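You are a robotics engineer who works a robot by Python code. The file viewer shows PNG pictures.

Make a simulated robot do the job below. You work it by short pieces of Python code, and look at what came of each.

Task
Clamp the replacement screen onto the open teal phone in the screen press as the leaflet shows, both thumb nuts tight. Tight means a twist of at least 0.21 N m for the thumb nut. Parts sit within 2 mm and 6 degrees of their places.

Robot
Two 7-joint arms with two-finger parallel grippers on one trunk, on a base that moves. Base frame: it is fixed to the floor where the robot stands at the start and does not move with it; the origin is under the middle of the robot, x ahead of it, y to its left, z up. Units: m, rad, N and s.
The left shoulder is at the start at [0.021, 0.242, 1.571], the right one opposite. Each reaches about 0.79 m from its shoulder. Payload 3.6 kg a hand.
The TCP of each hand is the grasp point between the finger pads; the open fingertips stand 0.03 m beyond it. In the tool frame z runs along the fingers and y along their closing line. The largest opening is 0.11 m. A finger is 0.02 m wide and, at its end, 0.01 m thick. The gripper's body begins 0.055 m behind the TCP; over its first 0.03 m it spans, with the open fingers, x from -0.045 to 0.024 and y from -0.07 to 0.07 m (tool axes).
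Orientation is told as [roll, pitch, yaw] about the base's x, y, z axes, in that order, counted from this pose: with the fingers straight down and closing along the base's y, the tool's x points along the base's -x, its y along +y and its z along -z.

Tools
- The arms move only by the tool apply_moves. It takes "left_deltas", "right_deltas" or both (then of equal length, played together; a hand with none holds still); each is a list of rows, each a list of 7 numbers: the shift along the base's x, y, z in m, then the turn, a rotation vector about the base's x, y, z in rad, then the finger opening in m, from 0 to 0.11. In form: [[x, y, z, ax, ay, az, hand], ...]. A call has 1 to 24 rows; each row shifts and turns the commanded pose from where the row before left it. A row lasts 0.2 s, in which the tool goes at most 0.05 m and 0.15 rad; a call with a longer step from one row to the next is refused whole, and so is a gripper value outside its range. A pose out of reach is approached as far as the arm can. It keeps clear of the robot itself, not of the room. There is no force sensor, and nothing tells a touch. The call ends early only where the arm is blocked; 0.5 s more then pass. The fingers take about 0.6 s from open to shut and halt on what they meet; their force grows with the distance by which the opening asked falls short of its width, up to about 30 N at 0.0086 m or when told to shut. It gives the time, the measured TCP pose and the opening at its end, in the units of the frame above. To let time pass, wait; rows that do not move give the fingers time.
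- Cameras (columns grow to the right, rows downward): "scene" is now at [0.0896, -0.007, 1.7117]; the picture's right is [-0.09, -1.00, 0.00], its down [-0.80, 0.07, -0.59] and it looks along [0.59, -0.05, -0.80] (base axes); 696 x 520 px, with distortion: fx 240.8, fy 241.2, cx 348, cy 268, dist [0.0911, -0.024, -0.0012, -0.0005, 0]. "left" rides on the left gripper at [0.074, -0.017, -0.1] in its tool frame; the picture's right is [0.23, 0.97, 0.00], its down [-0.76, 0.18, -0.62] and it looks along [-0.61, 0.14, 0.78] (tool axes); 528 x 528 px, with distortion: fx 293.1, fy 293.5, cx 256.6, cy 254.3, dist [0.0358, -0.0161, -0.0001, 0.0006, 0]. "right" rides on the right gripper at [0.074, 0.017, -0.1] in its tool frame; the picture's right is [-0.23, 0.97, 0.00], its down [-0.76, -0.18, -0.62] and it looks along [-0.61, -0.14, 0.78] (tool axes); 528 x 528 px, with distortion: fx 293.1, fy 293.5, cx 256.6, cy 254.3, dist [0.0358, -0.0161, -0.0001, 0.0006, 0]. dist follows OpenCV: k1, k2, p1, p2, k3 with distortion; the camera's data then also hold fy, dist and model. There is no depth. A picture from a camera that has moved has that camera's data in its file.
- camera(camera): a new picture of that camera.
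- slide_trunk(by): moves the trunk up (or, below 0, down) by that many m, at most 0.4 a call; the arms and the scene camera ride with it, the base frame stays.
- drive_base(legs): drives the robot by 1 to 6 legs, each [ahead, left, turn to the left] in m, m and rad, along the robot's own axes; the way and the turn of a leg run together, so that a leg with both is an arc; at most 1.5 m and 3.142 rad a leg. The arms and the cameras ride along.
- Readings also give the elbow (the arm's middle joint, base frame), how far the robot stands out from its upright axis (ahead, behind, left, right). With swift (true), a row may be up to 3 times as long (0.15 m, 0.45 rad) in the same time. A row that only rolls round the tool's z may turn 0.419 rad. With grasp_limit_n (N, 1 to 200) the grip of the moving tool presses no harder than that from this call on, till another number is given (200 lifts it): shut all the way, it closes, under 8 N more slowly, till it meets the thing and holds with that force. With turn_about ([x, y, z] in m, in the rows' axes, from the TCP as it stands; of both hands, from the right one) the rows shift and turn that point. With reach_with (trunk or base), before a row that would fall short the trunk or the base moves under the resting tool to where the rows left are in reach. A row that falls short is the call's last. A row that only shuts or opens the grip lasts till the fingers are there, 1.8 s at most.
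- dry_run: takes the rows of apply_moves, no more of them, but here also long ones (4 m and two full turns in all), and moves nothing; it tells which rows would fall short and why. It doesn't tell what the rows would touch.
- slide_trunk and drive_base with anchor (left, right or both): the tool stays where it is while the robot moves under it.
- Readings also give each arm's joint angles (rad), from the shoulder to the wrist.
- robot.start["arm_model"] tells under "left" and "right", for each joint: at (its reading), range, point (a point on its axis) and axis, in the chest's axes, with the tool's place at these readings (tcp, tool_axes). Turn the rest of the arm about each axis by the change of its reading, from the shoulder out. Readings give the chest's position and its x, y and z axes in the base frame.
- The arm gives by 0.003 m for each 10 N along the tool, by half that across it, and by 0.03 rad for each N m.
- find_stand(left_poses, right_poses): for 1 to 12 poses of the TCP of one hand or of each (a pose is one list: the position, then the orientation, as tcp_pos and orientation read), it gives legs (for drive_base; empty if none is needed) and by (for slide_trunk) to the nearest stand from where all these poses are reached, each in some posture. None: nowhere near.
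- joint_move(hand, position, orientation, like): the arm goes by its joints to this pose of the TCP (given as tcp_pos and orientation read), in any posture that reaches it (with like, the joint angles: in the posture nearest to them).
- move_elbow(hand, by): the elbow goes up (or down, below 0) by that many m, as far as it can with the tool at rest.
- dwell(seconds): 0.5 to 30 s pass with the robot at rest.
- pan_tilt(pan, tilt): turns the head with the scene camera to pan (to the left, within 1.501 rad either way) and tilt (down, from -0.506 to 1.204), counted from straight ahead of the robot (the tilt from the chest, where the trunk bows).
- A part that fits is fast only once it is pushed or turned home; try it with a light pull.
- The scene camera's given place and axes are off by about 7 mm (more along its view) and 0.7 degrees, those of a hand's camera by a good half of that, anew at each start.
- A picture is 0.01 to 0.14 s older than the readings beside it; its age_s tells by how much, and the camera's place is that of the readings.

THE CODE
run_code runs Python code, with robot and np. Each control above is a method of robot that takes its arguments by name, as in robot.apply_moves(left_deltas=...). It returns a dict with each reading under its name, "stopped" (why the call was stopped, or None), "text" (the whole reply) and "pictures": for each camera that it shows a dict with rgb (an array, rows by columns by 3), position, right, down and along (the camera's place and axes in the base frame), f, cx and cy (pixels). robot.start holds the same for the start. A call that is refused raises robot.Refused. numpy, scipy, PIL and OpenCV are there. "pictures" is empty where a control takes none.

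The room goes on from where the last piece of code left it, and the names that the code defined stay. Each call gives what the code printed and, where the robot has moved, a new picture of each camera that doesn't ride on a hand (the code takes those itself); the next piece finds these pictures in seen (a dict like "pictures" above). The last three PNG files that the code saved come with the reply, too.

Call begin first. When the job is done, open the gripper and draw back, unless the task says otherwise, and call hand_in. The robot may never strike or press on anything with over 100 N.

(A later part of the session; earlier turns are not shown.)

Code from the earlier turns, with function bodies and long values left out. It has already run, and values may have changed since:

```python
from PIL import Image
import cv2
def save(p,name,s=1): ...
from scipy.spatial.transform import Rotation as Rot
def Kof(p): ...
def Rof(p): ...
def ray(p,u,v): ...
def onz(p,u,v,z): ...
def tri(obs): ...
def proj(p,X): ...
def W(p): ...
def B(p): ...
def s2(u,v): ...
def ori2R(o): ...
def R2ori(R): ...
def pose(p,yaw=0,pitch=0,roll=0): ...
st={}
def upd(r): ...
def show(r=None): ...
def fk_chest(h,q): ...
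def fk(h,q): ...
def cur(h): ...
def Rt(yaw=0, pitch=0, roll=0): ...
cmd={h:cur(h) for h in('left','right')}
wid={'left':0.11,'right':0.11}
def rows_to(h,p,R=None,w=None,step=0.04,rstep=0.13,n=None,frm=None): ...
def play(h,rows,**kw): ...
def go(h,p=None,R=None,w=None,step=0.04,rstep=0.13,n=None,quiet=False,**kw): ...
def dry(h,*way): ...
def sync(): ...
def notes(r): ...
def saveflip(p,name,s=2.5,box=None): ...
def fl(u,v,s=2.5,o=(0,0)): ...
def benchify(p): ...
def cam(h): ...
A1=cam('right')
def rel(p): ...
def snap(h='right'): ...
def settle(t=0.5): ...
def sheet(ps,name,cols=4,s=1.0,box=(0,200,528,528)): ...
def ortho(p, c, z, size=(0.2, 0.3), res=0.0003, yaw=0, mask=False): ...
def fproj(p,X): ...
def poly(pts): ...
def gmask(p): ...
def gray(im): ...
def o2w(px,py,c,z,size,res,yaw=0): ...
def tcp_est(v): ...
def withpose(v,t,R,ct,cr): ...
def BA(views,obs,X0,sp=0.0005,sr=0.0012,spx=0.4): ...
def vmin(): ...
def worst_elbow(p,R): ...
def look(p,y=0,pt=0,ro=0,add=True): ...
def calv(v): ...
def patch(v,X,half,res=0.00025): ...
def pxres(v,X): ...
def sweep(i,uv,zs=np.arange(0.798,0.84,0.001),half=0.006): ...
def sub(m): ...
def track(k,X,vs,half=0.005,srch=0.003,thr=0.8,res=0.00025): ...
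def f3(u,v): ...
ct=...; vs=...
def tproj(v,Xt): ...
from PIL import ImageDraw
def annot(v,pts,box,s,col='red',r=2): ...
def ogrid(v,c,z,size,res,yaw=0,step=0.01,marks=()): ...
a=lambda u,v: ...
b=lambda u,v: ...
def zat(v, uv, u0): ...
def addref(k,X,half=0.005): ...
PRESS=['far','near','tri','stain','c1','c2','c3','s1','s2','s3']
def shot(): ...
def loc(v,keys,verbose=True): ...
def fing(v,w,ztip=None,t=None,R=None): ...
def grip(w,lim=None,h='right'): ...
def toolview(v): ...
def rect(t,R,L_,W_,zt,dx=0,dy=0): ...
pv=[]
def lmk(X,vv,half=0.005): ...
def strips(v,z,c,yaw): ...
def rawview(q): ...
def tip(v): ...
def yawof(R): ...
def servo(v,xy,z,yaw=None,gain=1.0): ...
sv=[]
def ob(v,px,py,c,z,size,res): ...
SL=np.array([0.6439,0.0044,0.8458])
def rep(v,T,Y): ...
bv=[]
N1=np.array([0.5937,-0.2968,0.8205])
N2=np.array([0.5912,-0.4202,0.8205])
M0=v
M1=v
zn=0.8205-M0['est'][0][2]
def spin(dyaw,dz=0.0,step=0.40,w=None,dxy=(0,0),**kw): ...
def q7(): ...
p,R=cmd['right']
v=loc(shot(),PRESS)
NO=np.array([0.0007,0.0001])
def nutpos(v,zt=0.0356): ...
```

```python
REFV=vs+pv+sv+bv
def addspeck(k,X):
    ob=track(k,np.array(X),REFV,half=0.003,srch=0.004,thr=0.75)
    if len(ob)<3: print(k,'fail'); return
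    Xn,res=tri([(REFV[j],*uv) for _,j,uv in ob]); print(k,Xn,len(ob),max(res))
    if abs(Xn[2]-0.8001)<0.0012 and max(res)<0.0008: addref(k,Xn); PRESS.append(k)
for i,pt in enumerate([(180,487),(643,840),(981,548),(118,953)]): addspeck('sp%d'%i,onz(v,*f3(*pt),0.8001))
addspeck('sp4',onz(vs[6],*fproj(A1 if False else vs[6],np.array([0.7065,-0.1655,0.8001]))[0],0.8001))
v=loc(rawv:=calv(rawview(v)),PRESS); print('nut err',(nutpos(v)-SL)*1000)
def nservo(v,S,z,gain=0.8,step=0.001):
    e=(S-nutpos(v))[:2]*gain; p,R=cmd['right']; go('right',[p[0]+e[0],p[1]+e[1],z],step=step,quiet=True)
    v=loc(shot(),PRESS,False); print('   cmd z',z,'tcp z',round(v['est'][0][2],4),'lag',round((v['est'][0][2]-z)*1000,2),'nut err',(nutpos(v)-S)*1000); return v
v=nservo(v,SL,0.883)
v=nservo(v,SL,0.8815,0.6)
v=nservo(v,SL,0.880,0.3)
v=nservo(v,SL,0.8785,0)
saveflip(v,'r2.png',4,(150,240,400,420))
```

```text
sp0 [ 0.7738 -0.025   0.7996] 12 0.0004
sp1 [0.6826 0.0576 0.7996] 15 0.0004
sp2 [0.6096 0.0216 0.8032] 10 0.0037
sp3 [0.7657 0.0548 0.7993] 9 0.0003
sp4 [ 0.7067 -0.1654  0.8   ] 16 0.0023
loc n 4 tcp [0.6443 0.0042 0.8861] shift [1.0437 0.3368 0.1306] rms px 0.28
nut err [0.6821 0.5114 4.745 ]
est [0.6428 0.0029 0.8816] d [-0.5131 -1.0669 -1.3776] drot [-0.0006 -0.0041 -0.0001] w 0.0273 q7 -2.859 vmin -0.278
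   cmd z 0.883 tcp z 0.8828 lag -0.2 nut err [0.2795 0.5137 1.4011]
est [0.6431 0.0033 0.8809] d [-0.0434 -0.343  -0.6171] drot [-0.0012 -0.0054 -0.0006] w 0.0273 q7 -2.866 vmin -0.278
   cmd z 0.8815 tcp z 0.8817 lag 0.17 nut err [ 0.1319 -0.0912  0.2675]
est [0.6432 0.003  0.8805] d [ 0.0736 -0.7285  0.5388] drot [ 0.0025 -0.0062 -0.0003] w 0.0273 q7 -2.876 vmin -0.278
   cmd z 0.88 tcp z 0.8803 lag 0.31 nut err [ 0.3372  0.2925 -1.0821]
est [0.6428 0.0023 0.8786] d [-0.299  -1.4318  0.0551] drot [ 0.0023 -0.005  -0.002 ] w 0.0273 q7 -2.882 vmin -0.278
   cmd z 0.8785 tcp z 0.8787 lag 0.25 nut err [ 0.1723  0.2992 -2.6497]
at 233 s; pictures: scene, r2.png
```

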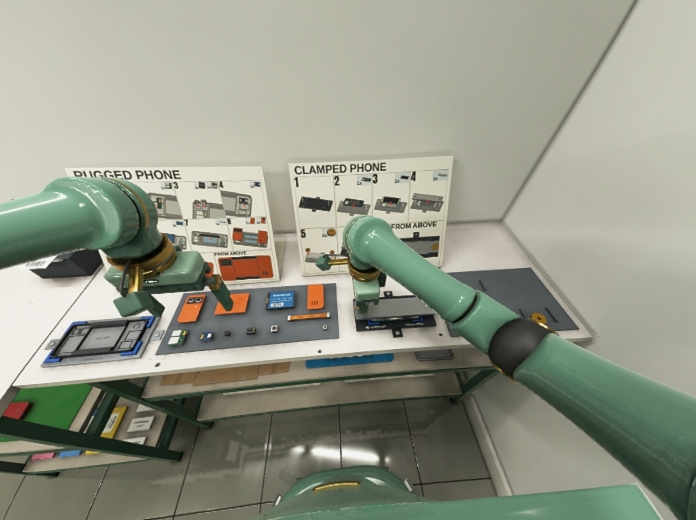

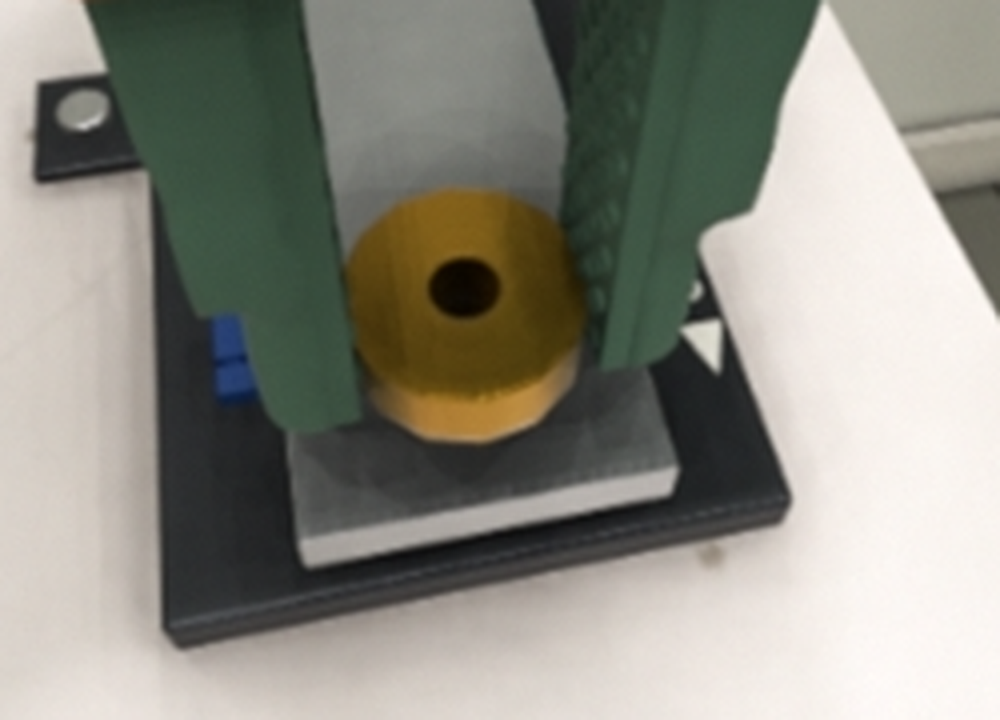

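```python
def holecen(v,z=None):
    z=zn if z is None else z
    im=ortho(toolview(v),(0,0),z,(0.016,0.016),0.0001).astype(float).sum(2)
    yy,xx=np.mgrid[:160,:160]; rr=np.hypot(yy-79.5,xx-79.5)
    thr=(np.percentile(im[rr<30],50)+np.percentile(im[(rr>60)&(rr<78)],20))/2; m=(im<thr)&(rr<70)
    return np.array([-(yy[m].mean()-79.5)*0.1,-(xx[m].mean()-79.5)*0.1,2*np.sqrt(m.sum()/np.pi)*0.1])
print(holecen(M1),holecen(v))
z=0.8785
for i in range(8):
    z-=0.0012; v=nservo(v,SL,z,0); print('      hole',holecen(v))
    if v['est'][0][2]-z>0.0011: break
saveflip(v,'r2.png',4,(150,240,400,420))
```

```text
[-0.588   0.202   8.8187] [-0.5471  0.1212  8.089 ]
est [0.6428 0.0029 0.8777] d [-0.3014 -0.7676  0.4317] drot [ 0.0012 -0.0068 -0.0026] w 0.0273 q7 -2.885 vmin -0.278
   cmd z 0.8773 tcp z 0.8775 lag 0.22 nut err [-0.3555  0.3546 -3.8788]
      hole [-0.5472  0.1094  8.1329]
est [0.643  0.0026 0.8752] d [-0.1319 -1.0927 -0.9455] drot [-0.0003 -0.0049 -0.0018] w 0.0273 q7 -2.892 vmin -0.277
   cmd z 0.8761 tcp z 0.8758 lag -0.33 nut err [ 0.152   0.3145 -5.6253]
      hole [-0.5392  0.1062  8.1408]
est [0.6432 0.0028 0.8757] d [ 0.0324 -0.9062  0.7647] drot [ 0.0016 -0.007  -0.0011] w 0.0273 q7 -2.894 vmin -0.278
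   cmd z 0.8749 tcp z 0.8755 lag 0.59 nut err [-0.3724  0.3224 -5.9113]
      hole [-0.5504  0.1162  8.147 ]
est [0.6436 0.003  0.8751] d [ 0.4978 -0.7225  1.4357] drot [ 0.0025 -0.0063 -0.0017] w 0.0273 q7 -2.899 vmin -0.277
   cmd z 0.8737 tcp z 0.875 lag 1.33 nut err [-0.2673  0.3336 -6.3702]
      hole [-0.5563  0.111   8.1556]
at 237 s; pictures: scene, r2.png
```

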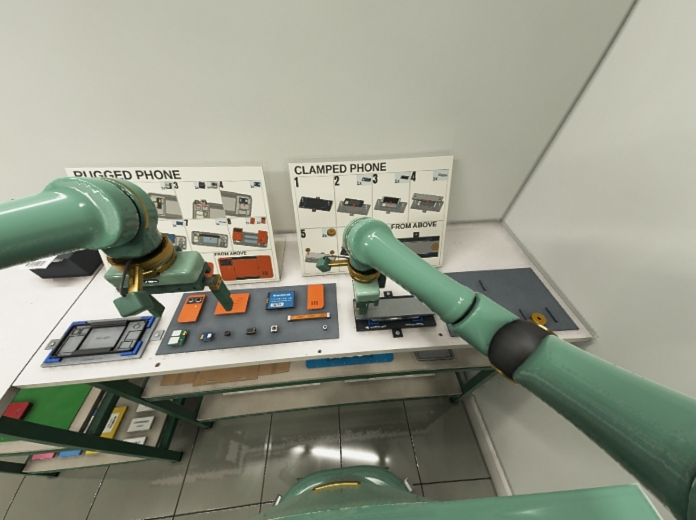

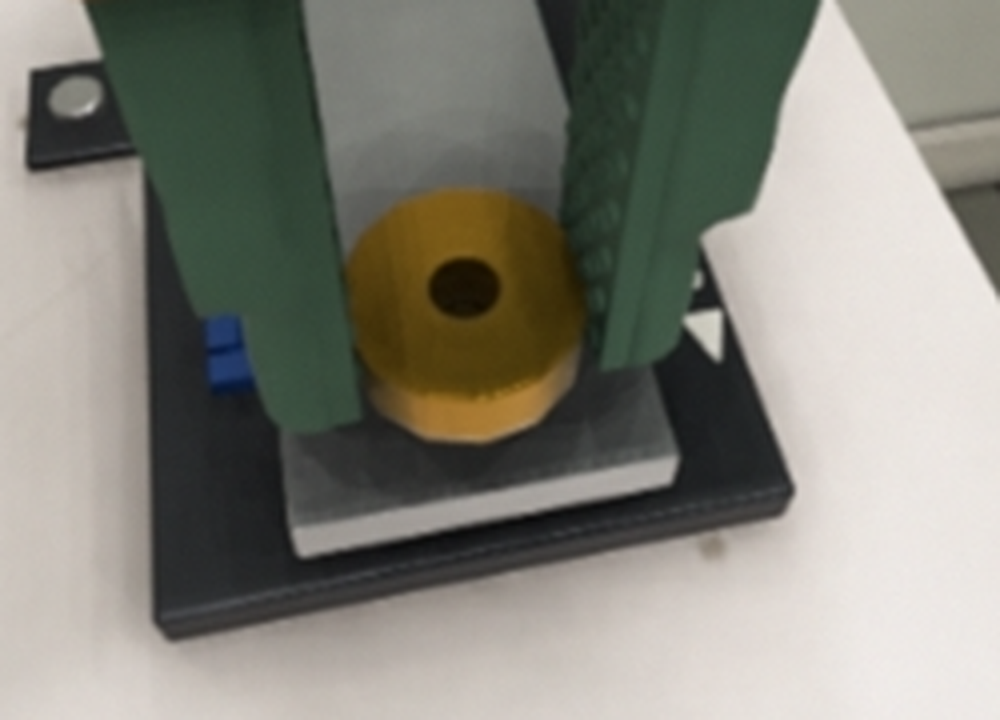

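```python
def screw(dyaw,dz=0.0,step=0.145,off=None,dxy=(0,0)):
    off=NO if off is None else off
    n=max(1,int(np.ceil(abs(dyaw)/step-1e-9))); p,R=cmd['right']; o=R@np.array([off[0],off[1],0]); c=p+o; rows=[]; pp=p
    for i in range(1,n+1):
        pn=c-Rot.from_euler('z',dyaw*i/n).as_matrix()@o+np.array([dxy[0],dxy[1],dz])*i/n
        rows.append([*map(float,W(pn-pp)),0,0,float(dyaw/n),wid['right']]); pp=pn
    r,ok=play('right',rows)
    cmd['right']=(pp,Rot.from_euler('z',dyaw).as_matrix()@R) if ok else cur('right')
    return ok
def status(S):
    settle(); v=snap(); v['raw']={k:v[k] for k in('position','right','down','along')}; v['est']=tcp_est(v); v=loc(calv(v),PRESS,False)
    dr=Rot.from_matrix(v['est'][1]@v['cmd'][1].T).as_rotvec()
    print('q7 %.3f cmdz %.4f z %.4f lag %.2f'%(q7(),v['cmd'][0][2],v['est'][0][2],(v['est'][0][2]-v['cmd'][0][2])*1000),'nut',(nutpos(v)-S)*1000,'dxy',(v['est'][0]-v['cmd'][0])[:2]*1000,'drot',dr,'w',v['w'],'hole',holecen(v))
    return v
NO=np.array([0.0006,0.0001])
log=[]
for i in range(3):
    ok=screw(-1.88,-0.0003); v=status(SL); log.append(v)
    if not ok: break
sheet(log,'r.png',3,2,(150,240,400,420))
```

```text
q7 -1.016 cmdz 0.8734 z 0.8735 lag 0.05 nut [-0.8569  0.0442 -7.9452] dxy [-0.0721  0.3169] drot [-0.0052  0.0034  0.0022] w 0.0273 hole [-0.4559  0.1295  8.1204]
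q7 0.855 cmdz 0.8731 z 0.8737 lag 0.62 nut [-0.0169  0.562  -7.674 ] dxy [0.9236 0.5986] drot [0.0015 0.0078 0.0007] w 0.0273 hole [0.034  0.1542 7.5399]
q7 2.730 cmdz 0.8728 z 0.8740 lag 1.20 nut [ 0.0618  0.173  -7.395 ] dxy [0.6451 0.1174] drot [ 0.004  -0.0023 -0.0005] w 0.0273 hole [-0.2593  0.1432  7.9019]
at 248 s; pictures: scene, r.png
```

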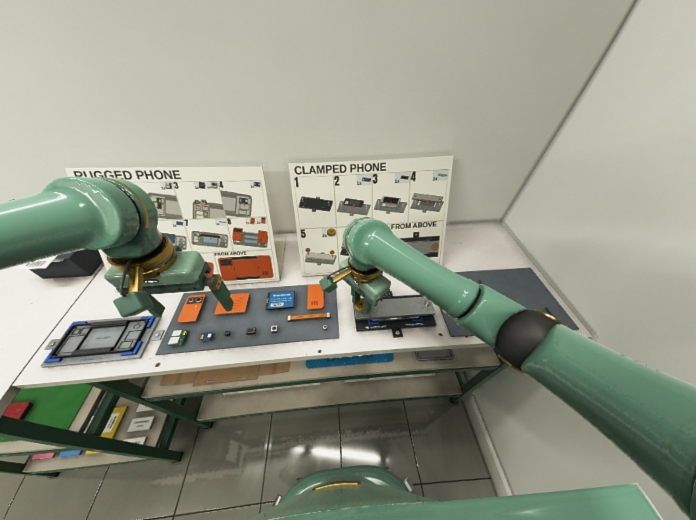

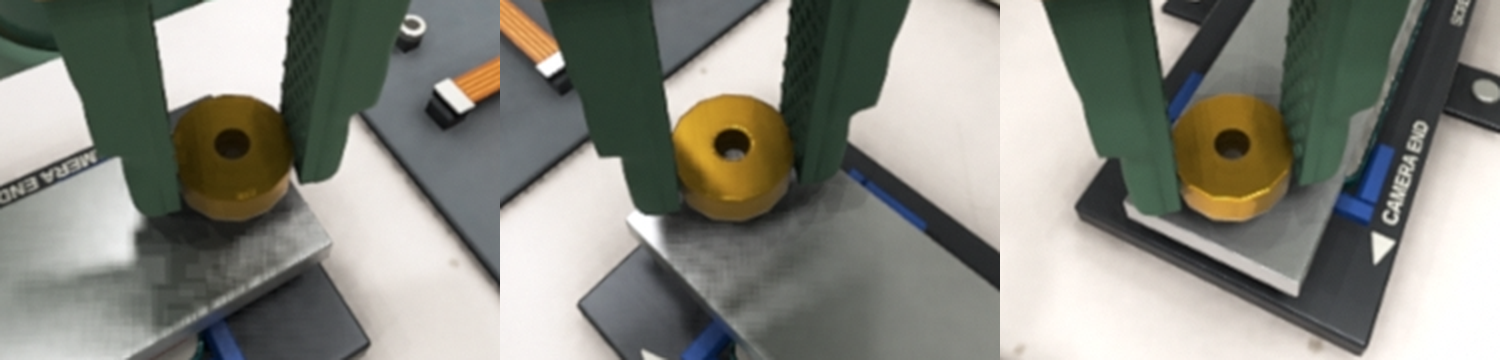

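```python
p,R=cmd['right']
go('right',[p[0],p[1],0.8760],step=0.001,quiet=True); v=status(SL)
go('right',[p[0],p[1],0.8740],step=0.001,quiet=True); v=status(SL)
```

```text
q7 2.738 cmdz 0.8760 z 0.8767 lag 0.73 nut [ 0.0544  0.0417 -4.6684] dxy [ 0.6074 -0.0738] drot [ 0.0057 -0.0032  0.002 ] w 0.0273 hole [-0.4483  0.1587  8.0811]
q7 2.733 cmdz 0.8740 z 0.8759 lag 1.90 nut [ 0.0924  0.1875 -5.5001] dxy [0.6567 0.1218] drot [ 0.0043 -0.0028  0.0024] w 0.0273 hole [-0.3987  0.1264  8.0724]
at 250 s; pictures: scene
```

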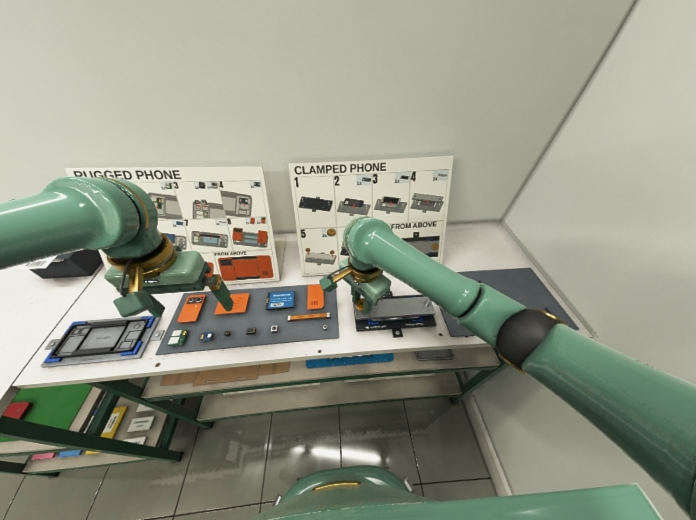

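```python
z=0.874
for i in range(8):
    z-=0.001; p,R=cmd['right']; go('right',[p[0],p[1],z],step=0.001,quiet=True); v=status(SL)
    if v['est'][0][2]-z>0.003: break
saveflip(v,'r2.png',4,(150,240,400,420))
```

```text
q7 2.730 cmdz 0.8730 z 0.8750 lag 1.97 nut [ 0.0614  0.0897 -6.4288] dxy [ 0.6042 -0.0133] drot [ 0.0054 -0.0035  0.0028] w 0.0273 hole [-0.2807  0.1299  7.8922]
q7 2.726 cmdz 0.8720 z 0.8741 lag 2.07 nut [ 0.1138  0.1433 -7.331 ] dxy [0.6654 0.073 ] drot [ 0.0045 -0.0032  0.0025] w 0.0273 hole [-0.114   0.1065  7.6721]
q7 2.723 cmdz 0.8710 z 0.8733 lag 2.29 nut [ 0.1047  0.1772 -8.1117] dxy [0.6491 0.1061] drot [ 0.0045 -0.0034  0.0025] w 0.0273 hole [0.0508 0.0507 7.4882]
q7 2.717 cmdz 0.8700 z 0.8716 lag 1.62 nut [ 0.1428  0.4354 -9.7814] dxy [0.7   0.377] drot [ 0.0041 -0.003   0.0022] w 0.0273 hole [ 0.4605 -0.0148  6.7051]
q7 2.716 cmdz 0.8690 z 0.8709 lag 1.88 nut [ -0.047    0.6768 -10.5188] dxy [0.5137 0.593 ] drot [ 0.0049 -0.0029  0.0024] w 0.0273 hole [0.3882 0.0161 6.3189]
q7 2.714 cmdz 0.8680 z 0.8709 lag 2.88 nut [ -0.0484   0.6752 -10.5192] dxy [0.5072 0.5975] drot [ 0.0047 -0.0031  0.0024] w 0.0273 hole [0.3825 0.0435 6.3431]
q7 2.714 cmdz 0.8670 z 0.8709 lag 3.90 nut [ -0.0367   0.6953 -10.4995] dxy [0.516  0.6194] drot [ 0.0046 -0.0032  0.0024] w 0.0273 hole [0.3806 0.0157 6.3521]
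at 257 s; pictures: scene, r2.png
```

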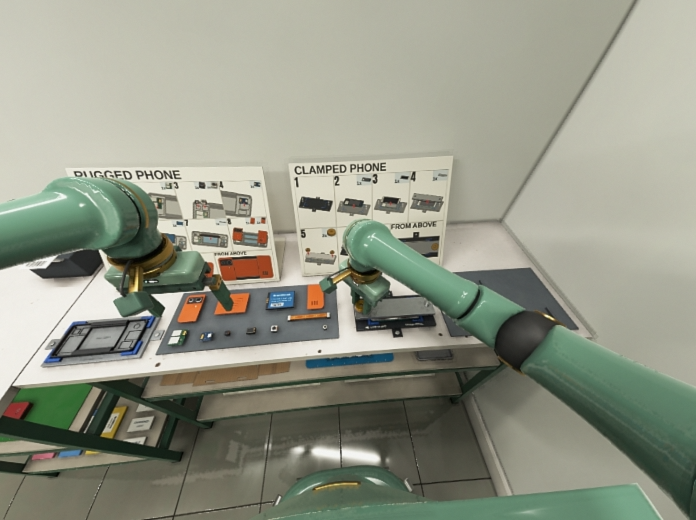

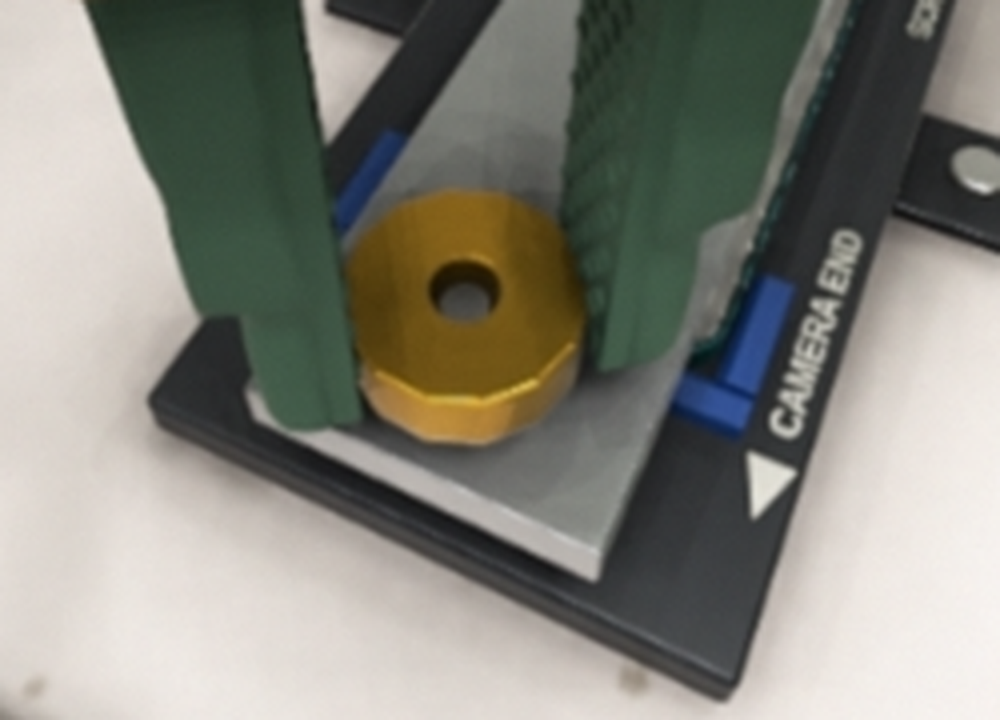

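```python
def setz(z,xy=None,step=0.002):
    p,R=cmd['right']; xy=p[:2] if xy is None else xy; go('right',[xy[0],xy[1],z],step=step,quiet=True)
setz(0.8695); grip(0.044)
v=status(SL); Image.fromarray(ogrid(v,SL[:2],0.8503,(0.05,0.05),0.00007,step=0.005,marks=[SL])).save('r2.png')
setz(0.8705,SL[:2]+[-0.0005,-0.0003])
spin(q7()+2.85); v=status(SL); log=[v]
grip(0.0,20); NO=np.zeros(2); v=status(SL); log.append(v)
setz(0.868); v=status(SL)
for i in range(3):
    ok=screw(-1.88,-0.0004); v=status(SL); log.append(v)
    if not ok: break
sheet(log,'r.png',3,2,(150,240,400,420))
```

```text
width 0.0443
q7 2.714 cmdz 0.8695 z 0.8704 lag 0.92 nut [  0.2195  -0.3262 -10.9812] dxy [ 0.7771 -0.4197] drot [ 0.0051 -0.003   0.0019] w 0.0443 hole [-0.2403  0.2474  6.406 ]
q7 -2.831 cmdz 0.8705 z 0.8714 lag 0.85 nut [ -0.1374   0.4668 -10.0473] dxy [0.0546 0.414 ] drot [-0.0067 -0.0049 -0.0055] w 0.0443 hole [-0.7432  0.138   7.204 ]
width 0.027
q7 -2.834 cmdz 0.8705 z 0.8722 lag 1.69 nut [-0.2507 -0.2208 -9.2082] dxy [ 0.131  -0.0115] drot [ 0.0026 -0.0033 -0.0059] w 0.027 hole [-1.1117 -0.0125  6.846 ]
q7 -2.838 cmdz 0.8680 z 0.8722 lag 4.17 nut [-0.2546 -0.1924 -9.2307] dxy [0.1018 0.0202] drot [ 0.0025 -0.004  -0.0057] w 0.027 hole [-0.9921 -0.0184  6.707 ]
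q7 -0.956 cmdz 0.8676 z 0.8716 lag 4.04 nut [-0.9359  0.3029 -9.7555] dxy [-0.3824  0.554 ] drot [ 0.0014  0.0015 -0.0026] w 0.027 hole [-0.7617  0.0338  6.5183]
q7 0.911 cmdz 0.8672 z 0.8708 lag 3.61 nut [  0.6278   0.8161 -10.5914] dxy [1.1398 0.8853] drot [ 0.0065  0.0003 -0.0011] w 0.027 hole [-0.3344  0.0684  5.8946]
q7 2.798 cmdz 0.8668 z 0.8708 lag 3.98 nut [  0.4316  -0.1708 -10.6206] dxy [0.7999 0.0615] drot [ 0.0019 -0.0037 -0.004 ] w 0.027 hole [-0.5529  0.0901  6.111 ]
at 277 s; pictures: scene, r2.png, r.png
```

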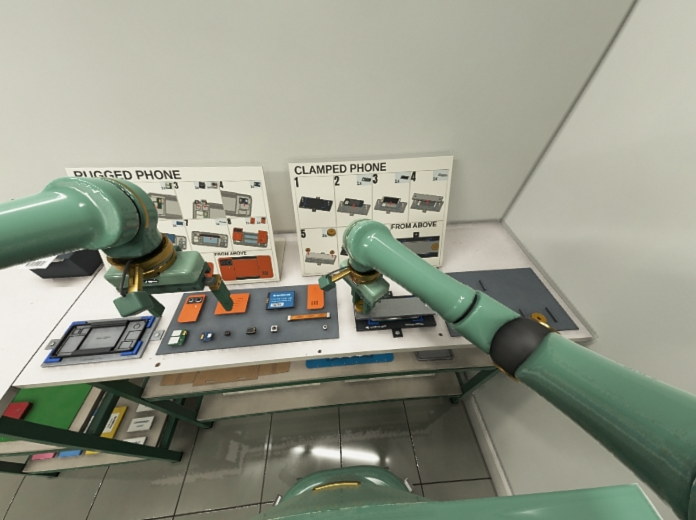

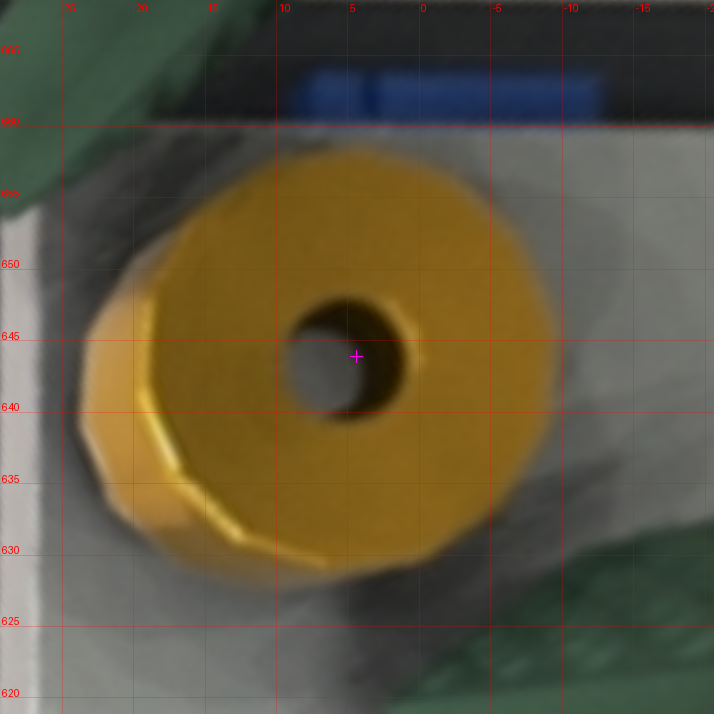

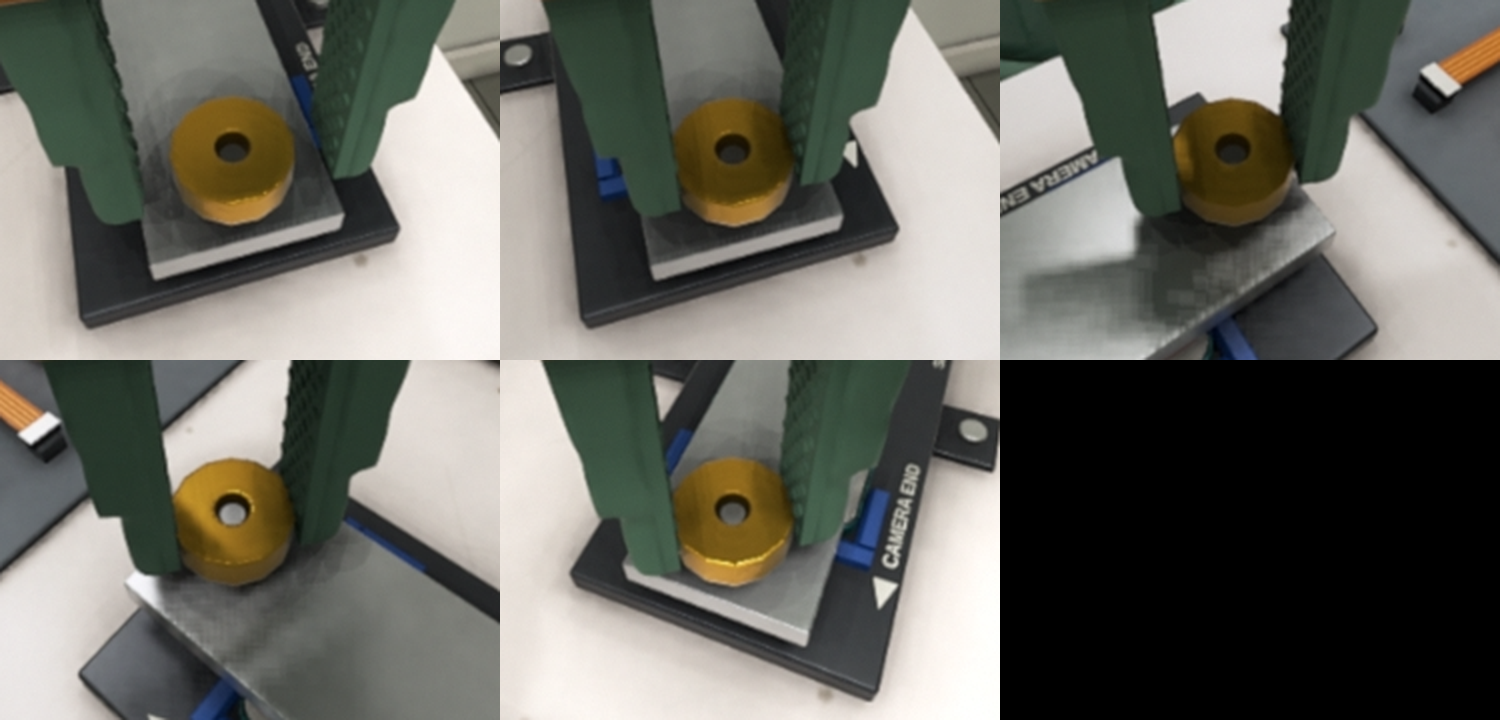

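```python
setz(0.8728,step=0.0015); v=status(SL)
setz(0.870); grip(0.044)
setz(0.90,step=0.01)
def sideview(S,yaw=0.2,name='r.png',pitch=-0.75):
    # low view from the front; the stud is put between the fingers' lines of sight
    R=Rt(yaw,pitch); d=R@np.array([-0.33,-0.08,0.94]); d/=np.linalg.norm(d)
    campos=np.array([S[0],S[1],0.838])-d*0.215; t=campos-R@ct
    print('tcp',t,'tip',t+R[:,2]*0.03,'cam',campos, worst_elbow(t,R)); return t,R
print(yawof(cmd['right'][1]),q7())
spin(0.2-yawof(cmd['right'][1]))
t,R=sideview(SL)
```

```text
q7 2.803 cmdz 0.8728 z 0.8708 lag -2.01 nut [  0.3679  -0.1775 -10.6072] dxy [0.8023 0.0225] drot [ 0.0028 -0.0018 -0.0049] w 0.027 hole [-0.6052  0.0742  6.1287]
width 0.0444
-0.9822036732051024 2.918
tcp [ 0.5753 -0.0074  0.9142] tip [ 0.5954 -0.0033  0.8923] cam [ 0.4545 -0.0164  0.9376] (np.float64(-0.38809098051140734), np.float64(0.2957304597207762))
at 282 s; pictures: scene
```

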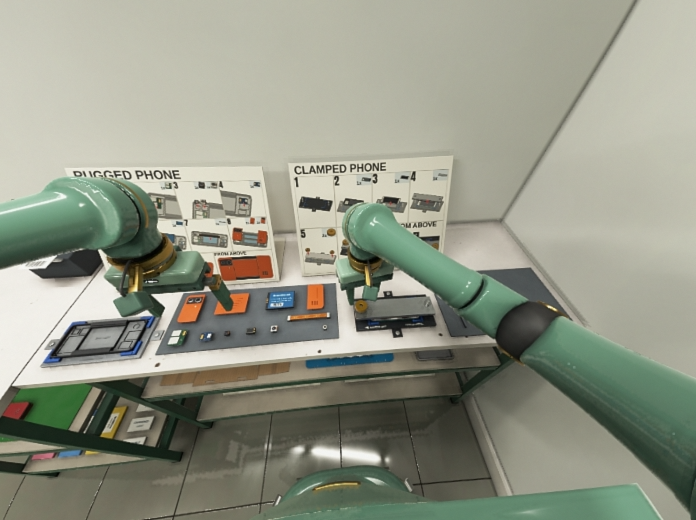

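```python
def side(S,yaw=0.2):
    go('right',[S[0]-0.03,S[1]-0.005,0.905],Rt(yaw,-0.3),w=0.11,quiet=True)
    t=[S[0]-0.05,S[1]-0.006,0.88]; R=Rt(yaw,-0.85)
    d=dry('right',(t,R)); print(d,worst_elbow(t,R))
    assert 'every row' in d and worst_elbow(t,R)[0]>-0.52
    go('right',[t[0],t[1],0.90],R,quiet=True); go('right',t,R,step=0.01)
    return loc(shot(),PRESS)
def unside(S,yaw=0.2):
    p,R=cmd['right']; go('right',[p[0],p[1],0.905],quiet=True); go('right',[S[0],S[1],0.905],Rt(yaw),quiet=True)
def vslice(v,S,u0,res=0.00006,half=0.025):
    # picture mapped onto the upright plane u=u0
    zs=np.arange(0.858,0.815,-res); vv=np.arange(S[1]+half,S[1]-half,-res); Z,V=np.meshgrid(zs,vv,indexing='ij')
    uv=fproj(v,np.stack([np.full_like(Z,u0),V,Z],-1).reshape(-1,3)).reshape(*Z.shape,2).astype(np.float32)
    im=Image.fromarray(cv2.remap(v['rgb'],uv[...,0],uv[...,1],cv2.INTER_CUBIC)); d=ImageDraw.Draw(im,'RGBA')
    for z in np.arange(0.816,0.858,0.002):
        y=(0.858-z)/res; d.line((0,y,im.width,y),fill=(255,0,0,50)); d.text((2,y-11),'%.0f'%(z*1000),fill=(255,0,0,255))
    return np.array(im)
v=side(SL); saveflip(v,'r.png',5,(130,240,430,420))
Image.fromarray(np.hstack([vslice(v,SL,SL[0]-0.0147),vslice(v,SL,SL[0])])).save('r2.png')
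```

```text
every row is in reach (np.float64(-0.38338999355992986), np.float64(0.3301166137935622))
right at [ 0.595  -0.0026  0.8821] err [ 1.103  -0.9731  2.1   ] rot err [ 0.0093  0.0008 -0.0025] w 0.1098 elbow [ 0.3589 -0.2988  0.9638] ok True
est [ 0.5944 -0.0022  0.8821] d [ 0.4818 -0.5773  2.1212] drot [ 0.0073  0.0028 -0.0015] w 0.1098 q7 1.573 vmin -0.371
loc n 7 tcp [ 0.5946 -0.0016  0.8821] shift [ 0.2152  0.5871 -0.016 ] rms px 0.36
at 286 s; pictures: scene, r.png, r2.png
```

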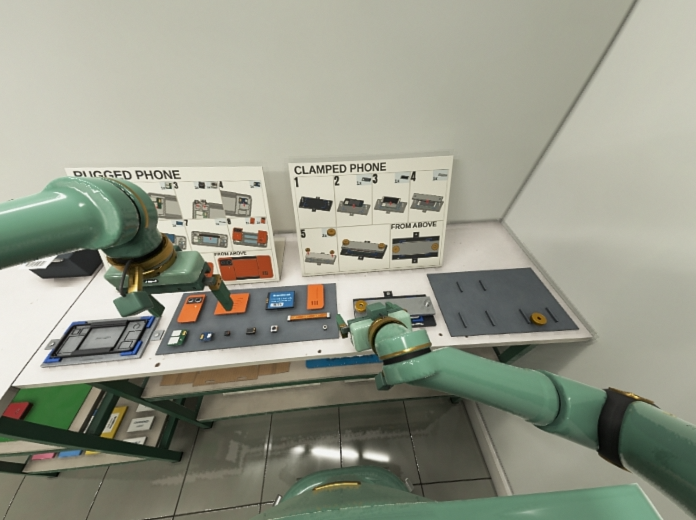

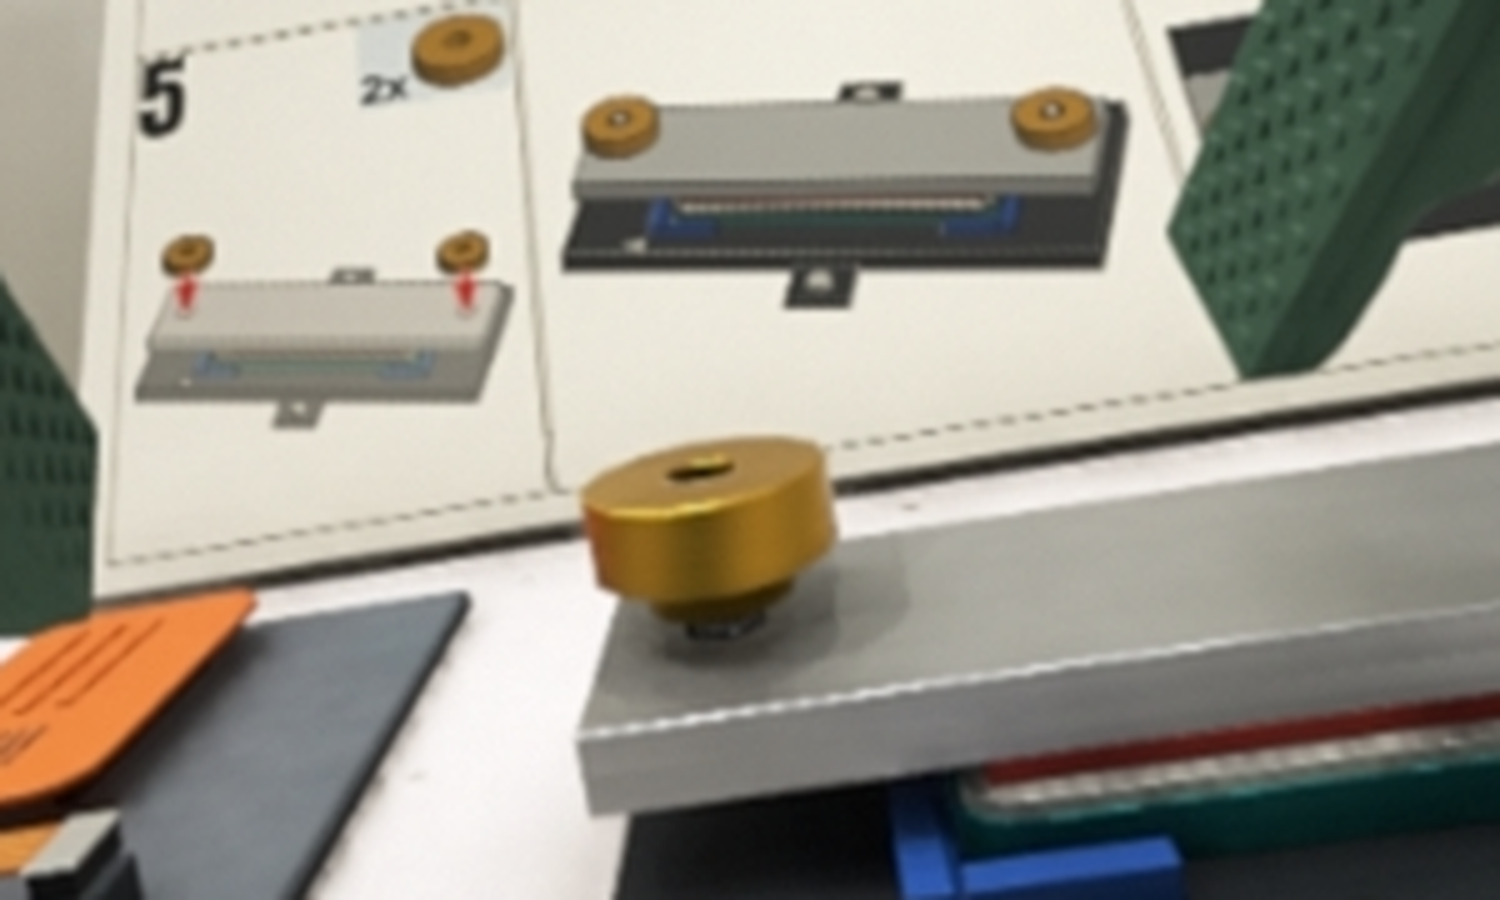

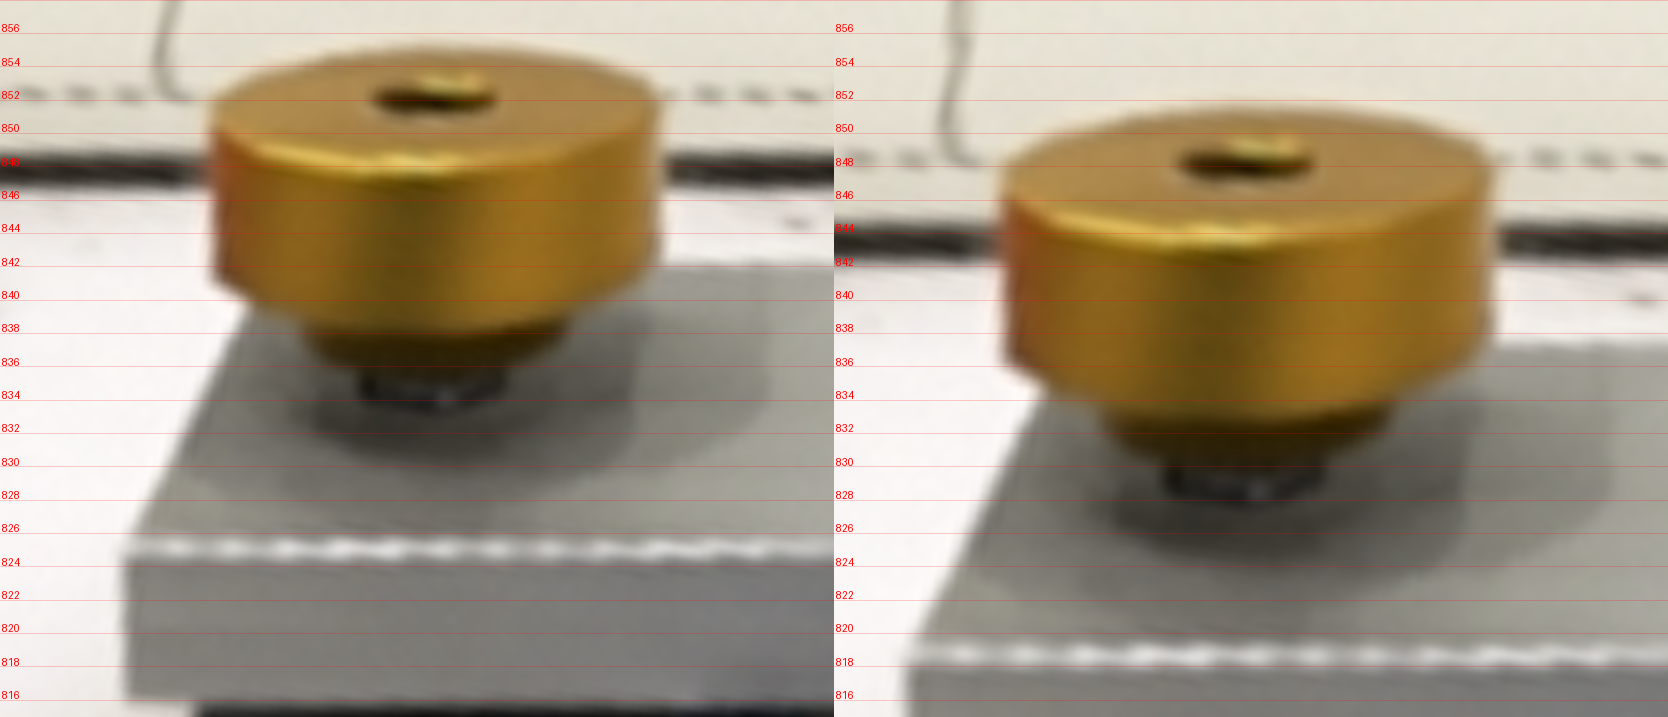

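```python
unside(SL)
def stroke(S,top,ang=5.64,force=15,parts=1,pitch=0.00135,q0=-2.85,push=0.0008):
    # expects open fingers; winds back, grips, turns clockwise; leaves the nut gripped
    if wid['right']!=0.044: go('right',w=0.044,quiet=True)
    spin(q7()-q0)
    setz(top+0.0205-0.0008,S[:2]+OFFXY,step=0.006)
    if abs(q7()-q0)>0.08: spin(q7()-q0)
    grip(0.0,force); out=[status(S)]
    for i in range(parts):
        ok=screw(-ang/parts,-pitch*ang/parts/(2*np.pi)-(push if i==0 else 0),off=np.zeros(2)); out.append(status(S))
        if not ok: break
    return out
OFFXY=np.array([-0.0004,-0.0002])
topL=0.8483
for k in range(2):
    o=stroke(SL,topL); dz=o[-1]['est'][0][2]-o[0]['est'][0][2]; print('advance',dz*1000); topL-=0.0012
    grip(0.044)
v=status(SL); Image.fromarray(ogrid(v,SL[:2],topL,(0.05,0.05),0.00007,step=0.005,marks=[SL])).save('r2.png')
setz(0.905,step=0.01); spin(0.2-yawof(cmd['right'][1]))
v=side(SL); Image.fromarray(np.hstack([vslice(v,SL,SL[0]-0.0147),vslice(v,SL,SL[0])])).save('r.png')
```

```text
width 0.0285
q7 -2.845 cmdz 0.8680 z 0.8698 lag 1.80 nut [ -0.1916   0.2807 -11.5984] dxy [0.1401 0.6468] drot [-0.0047 -0.0019 -0.0094] w 0.0285 hole [ 0.4605 -0.3596  6.6679]
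q7 2.779 cmdz 0.8660 z 0.8686 lag 2.65 nut [  0.5267  -0.231  -12.7606] dxy [ 0.705  -0.0128] drot [-0.0005 -0.0062 -0.0117] w 0.0272 hole [-1.2425  0.2932 10.5809]
advance -1.162454514603839
width 0.0442
width 0.0283
q7 -2.836 cmdz 0.8668 z 0.8672 lag 0.42 nut [ -0.1432   0.5361 -14.1797] dxy [0.1728 0.8712] drot [-0.0038 -0.0024 -0.0102] w 0.0283 hole [-0.9794 -0.0509 11.6387]
q7 2.780 cmdz 0.8648 z 0.8658 lag 0.98 nut [  0.6398  -0.5003 -15.6342] dxy [ 0.8427 -0.3246] drot [ 0.0007 -0.0055 -0.0116] w 0.0275 hole [ 0.1177  0.0244 12.654 ]
advance -1.4546686138402487
width 0.0445
q7 2.772 cmdz 0.8648 z 0.8634 lag -1.44 nut [  1.019   -0.3741 -18.0471] dxy [ 1.2425 -0.1705] drot [-0.0001 -0.005  -0.012 ] w 0.0445 hole [-0.3156  0.2394 12.5215]
every row is in reach (np.float64(-0.383359032821956), np.float64(0.3306778190699403))
right at [ 0.595  -0.0011  0.8792] err [ 1.0985  0.5135 -0.8   ] rot err [ 0.0127  0.0004 -0.0027] w 0.11 elbow [ 0.3615 -0.3029  0.9647] ok True
est [ 0.5944 -0.0009  0.8783] d [ 0.5146  0.7499 -1.6535] drot [ 0.0125  0.0003 -0.0008] w 0.11 q7 1.58 vmin -0.372
loc n 6 tcp [ 0.5948 -0.0011  0.8776] shift [ 0.3844 -0.2783 -0.7162] rms px 0.44
at 332 s; pictures: scene, r2.png, r.png
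```

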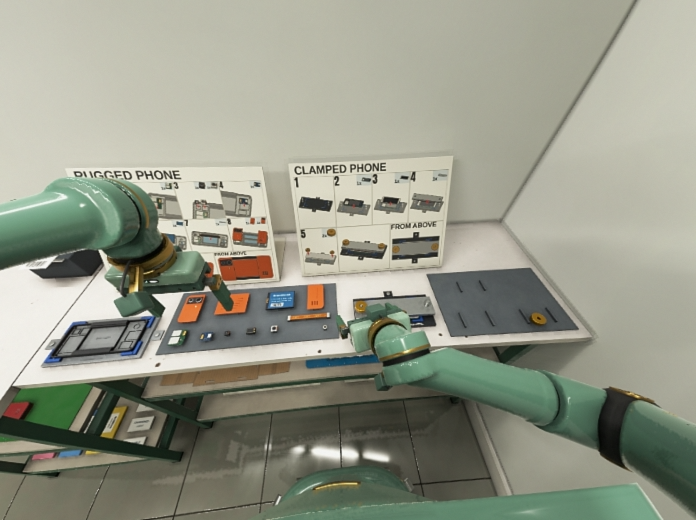

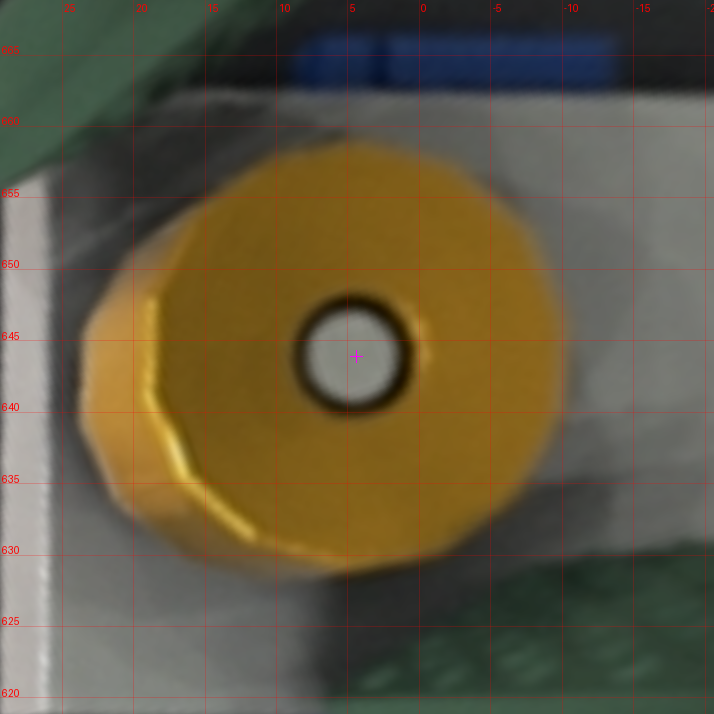

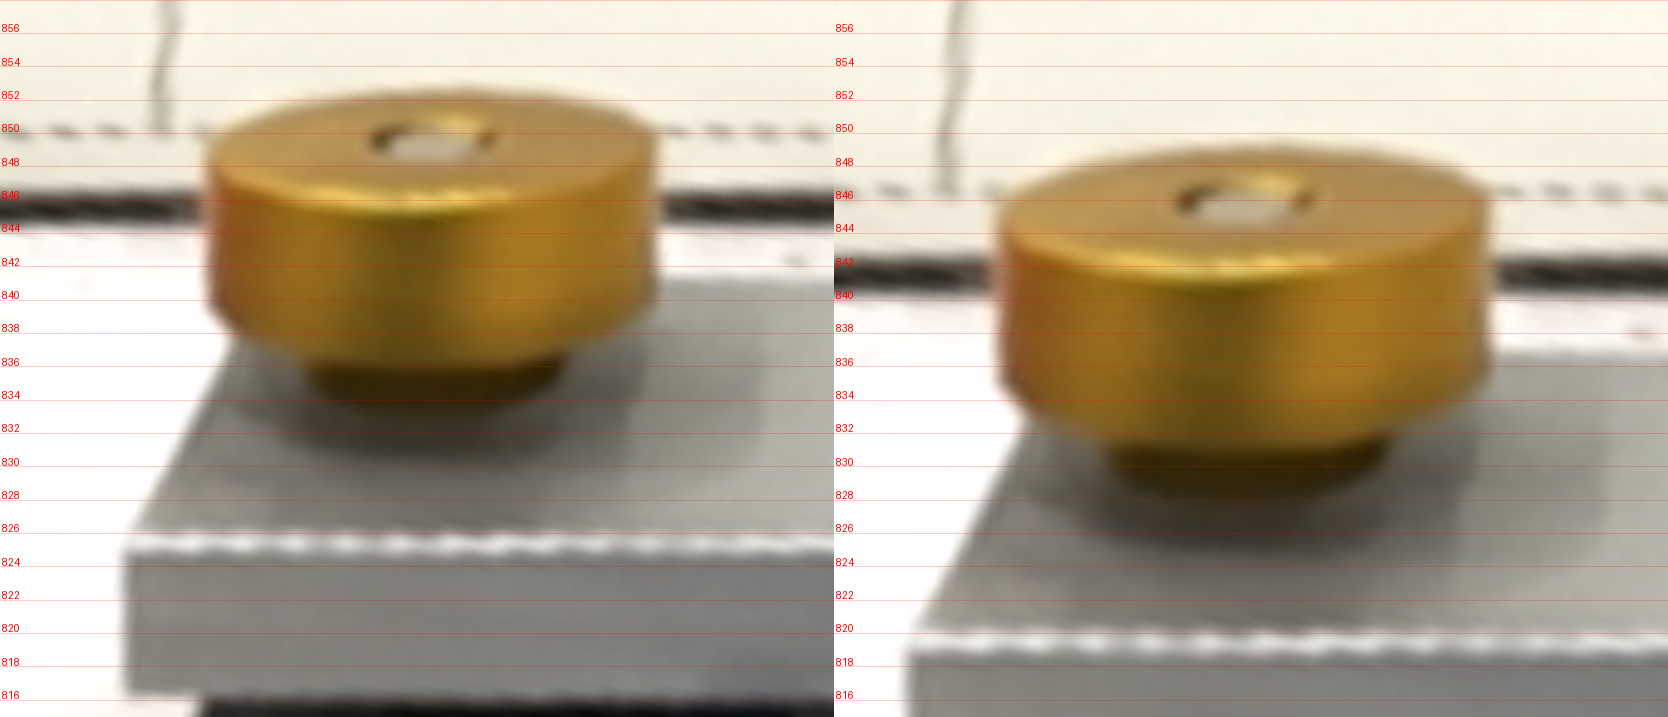

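```python
unside(SL)
p,R=cmd['right']; cmd['right']=(p,Rot.from_rotvec([0,0,-0.006]).as_matrix()@R)
go('right',[0.62,-0.25,0.905],Rt(np.pi/2),w=0.046,quiet=True); print(vmin())
go('right',[0.60,-0.36,0.885],Rt(np.pi/2),quiet=True); print(vmin(),B(st['right_elbow']))
go('right',[N2[0],N2[1],0.868],Rt(np.pi/2),step=0.02)
v=shot()
Image.fromarray(ogrid(v,N2[:2],N2[2],(0.08,0.08),0.00008,step=0.005,marks=fing(v,v['w'])+[N2])).save('r.png')
```

```text
-0.45376870431344113
-0.47176870431344115 [ 0.3186 -0.3986  1.0298]
right at [ 0.5927 -0.42    0.8651] err [ 1.4665  0.211  -2.9   ] rot err [ 0.006   0.004  -0.0058] w 0.046 elbow [ 0.303  -0.4026  1.0284] ok True
est [ 0.5915 -0.4189  0.8663] d [ 0.2764  1.3409 -1.7158] drot [ 0.0035  0.0034 -0.0047] w 0.046 q7 -0.799 vmin -0.521
at 340 s; pictures: scene, r.png
```

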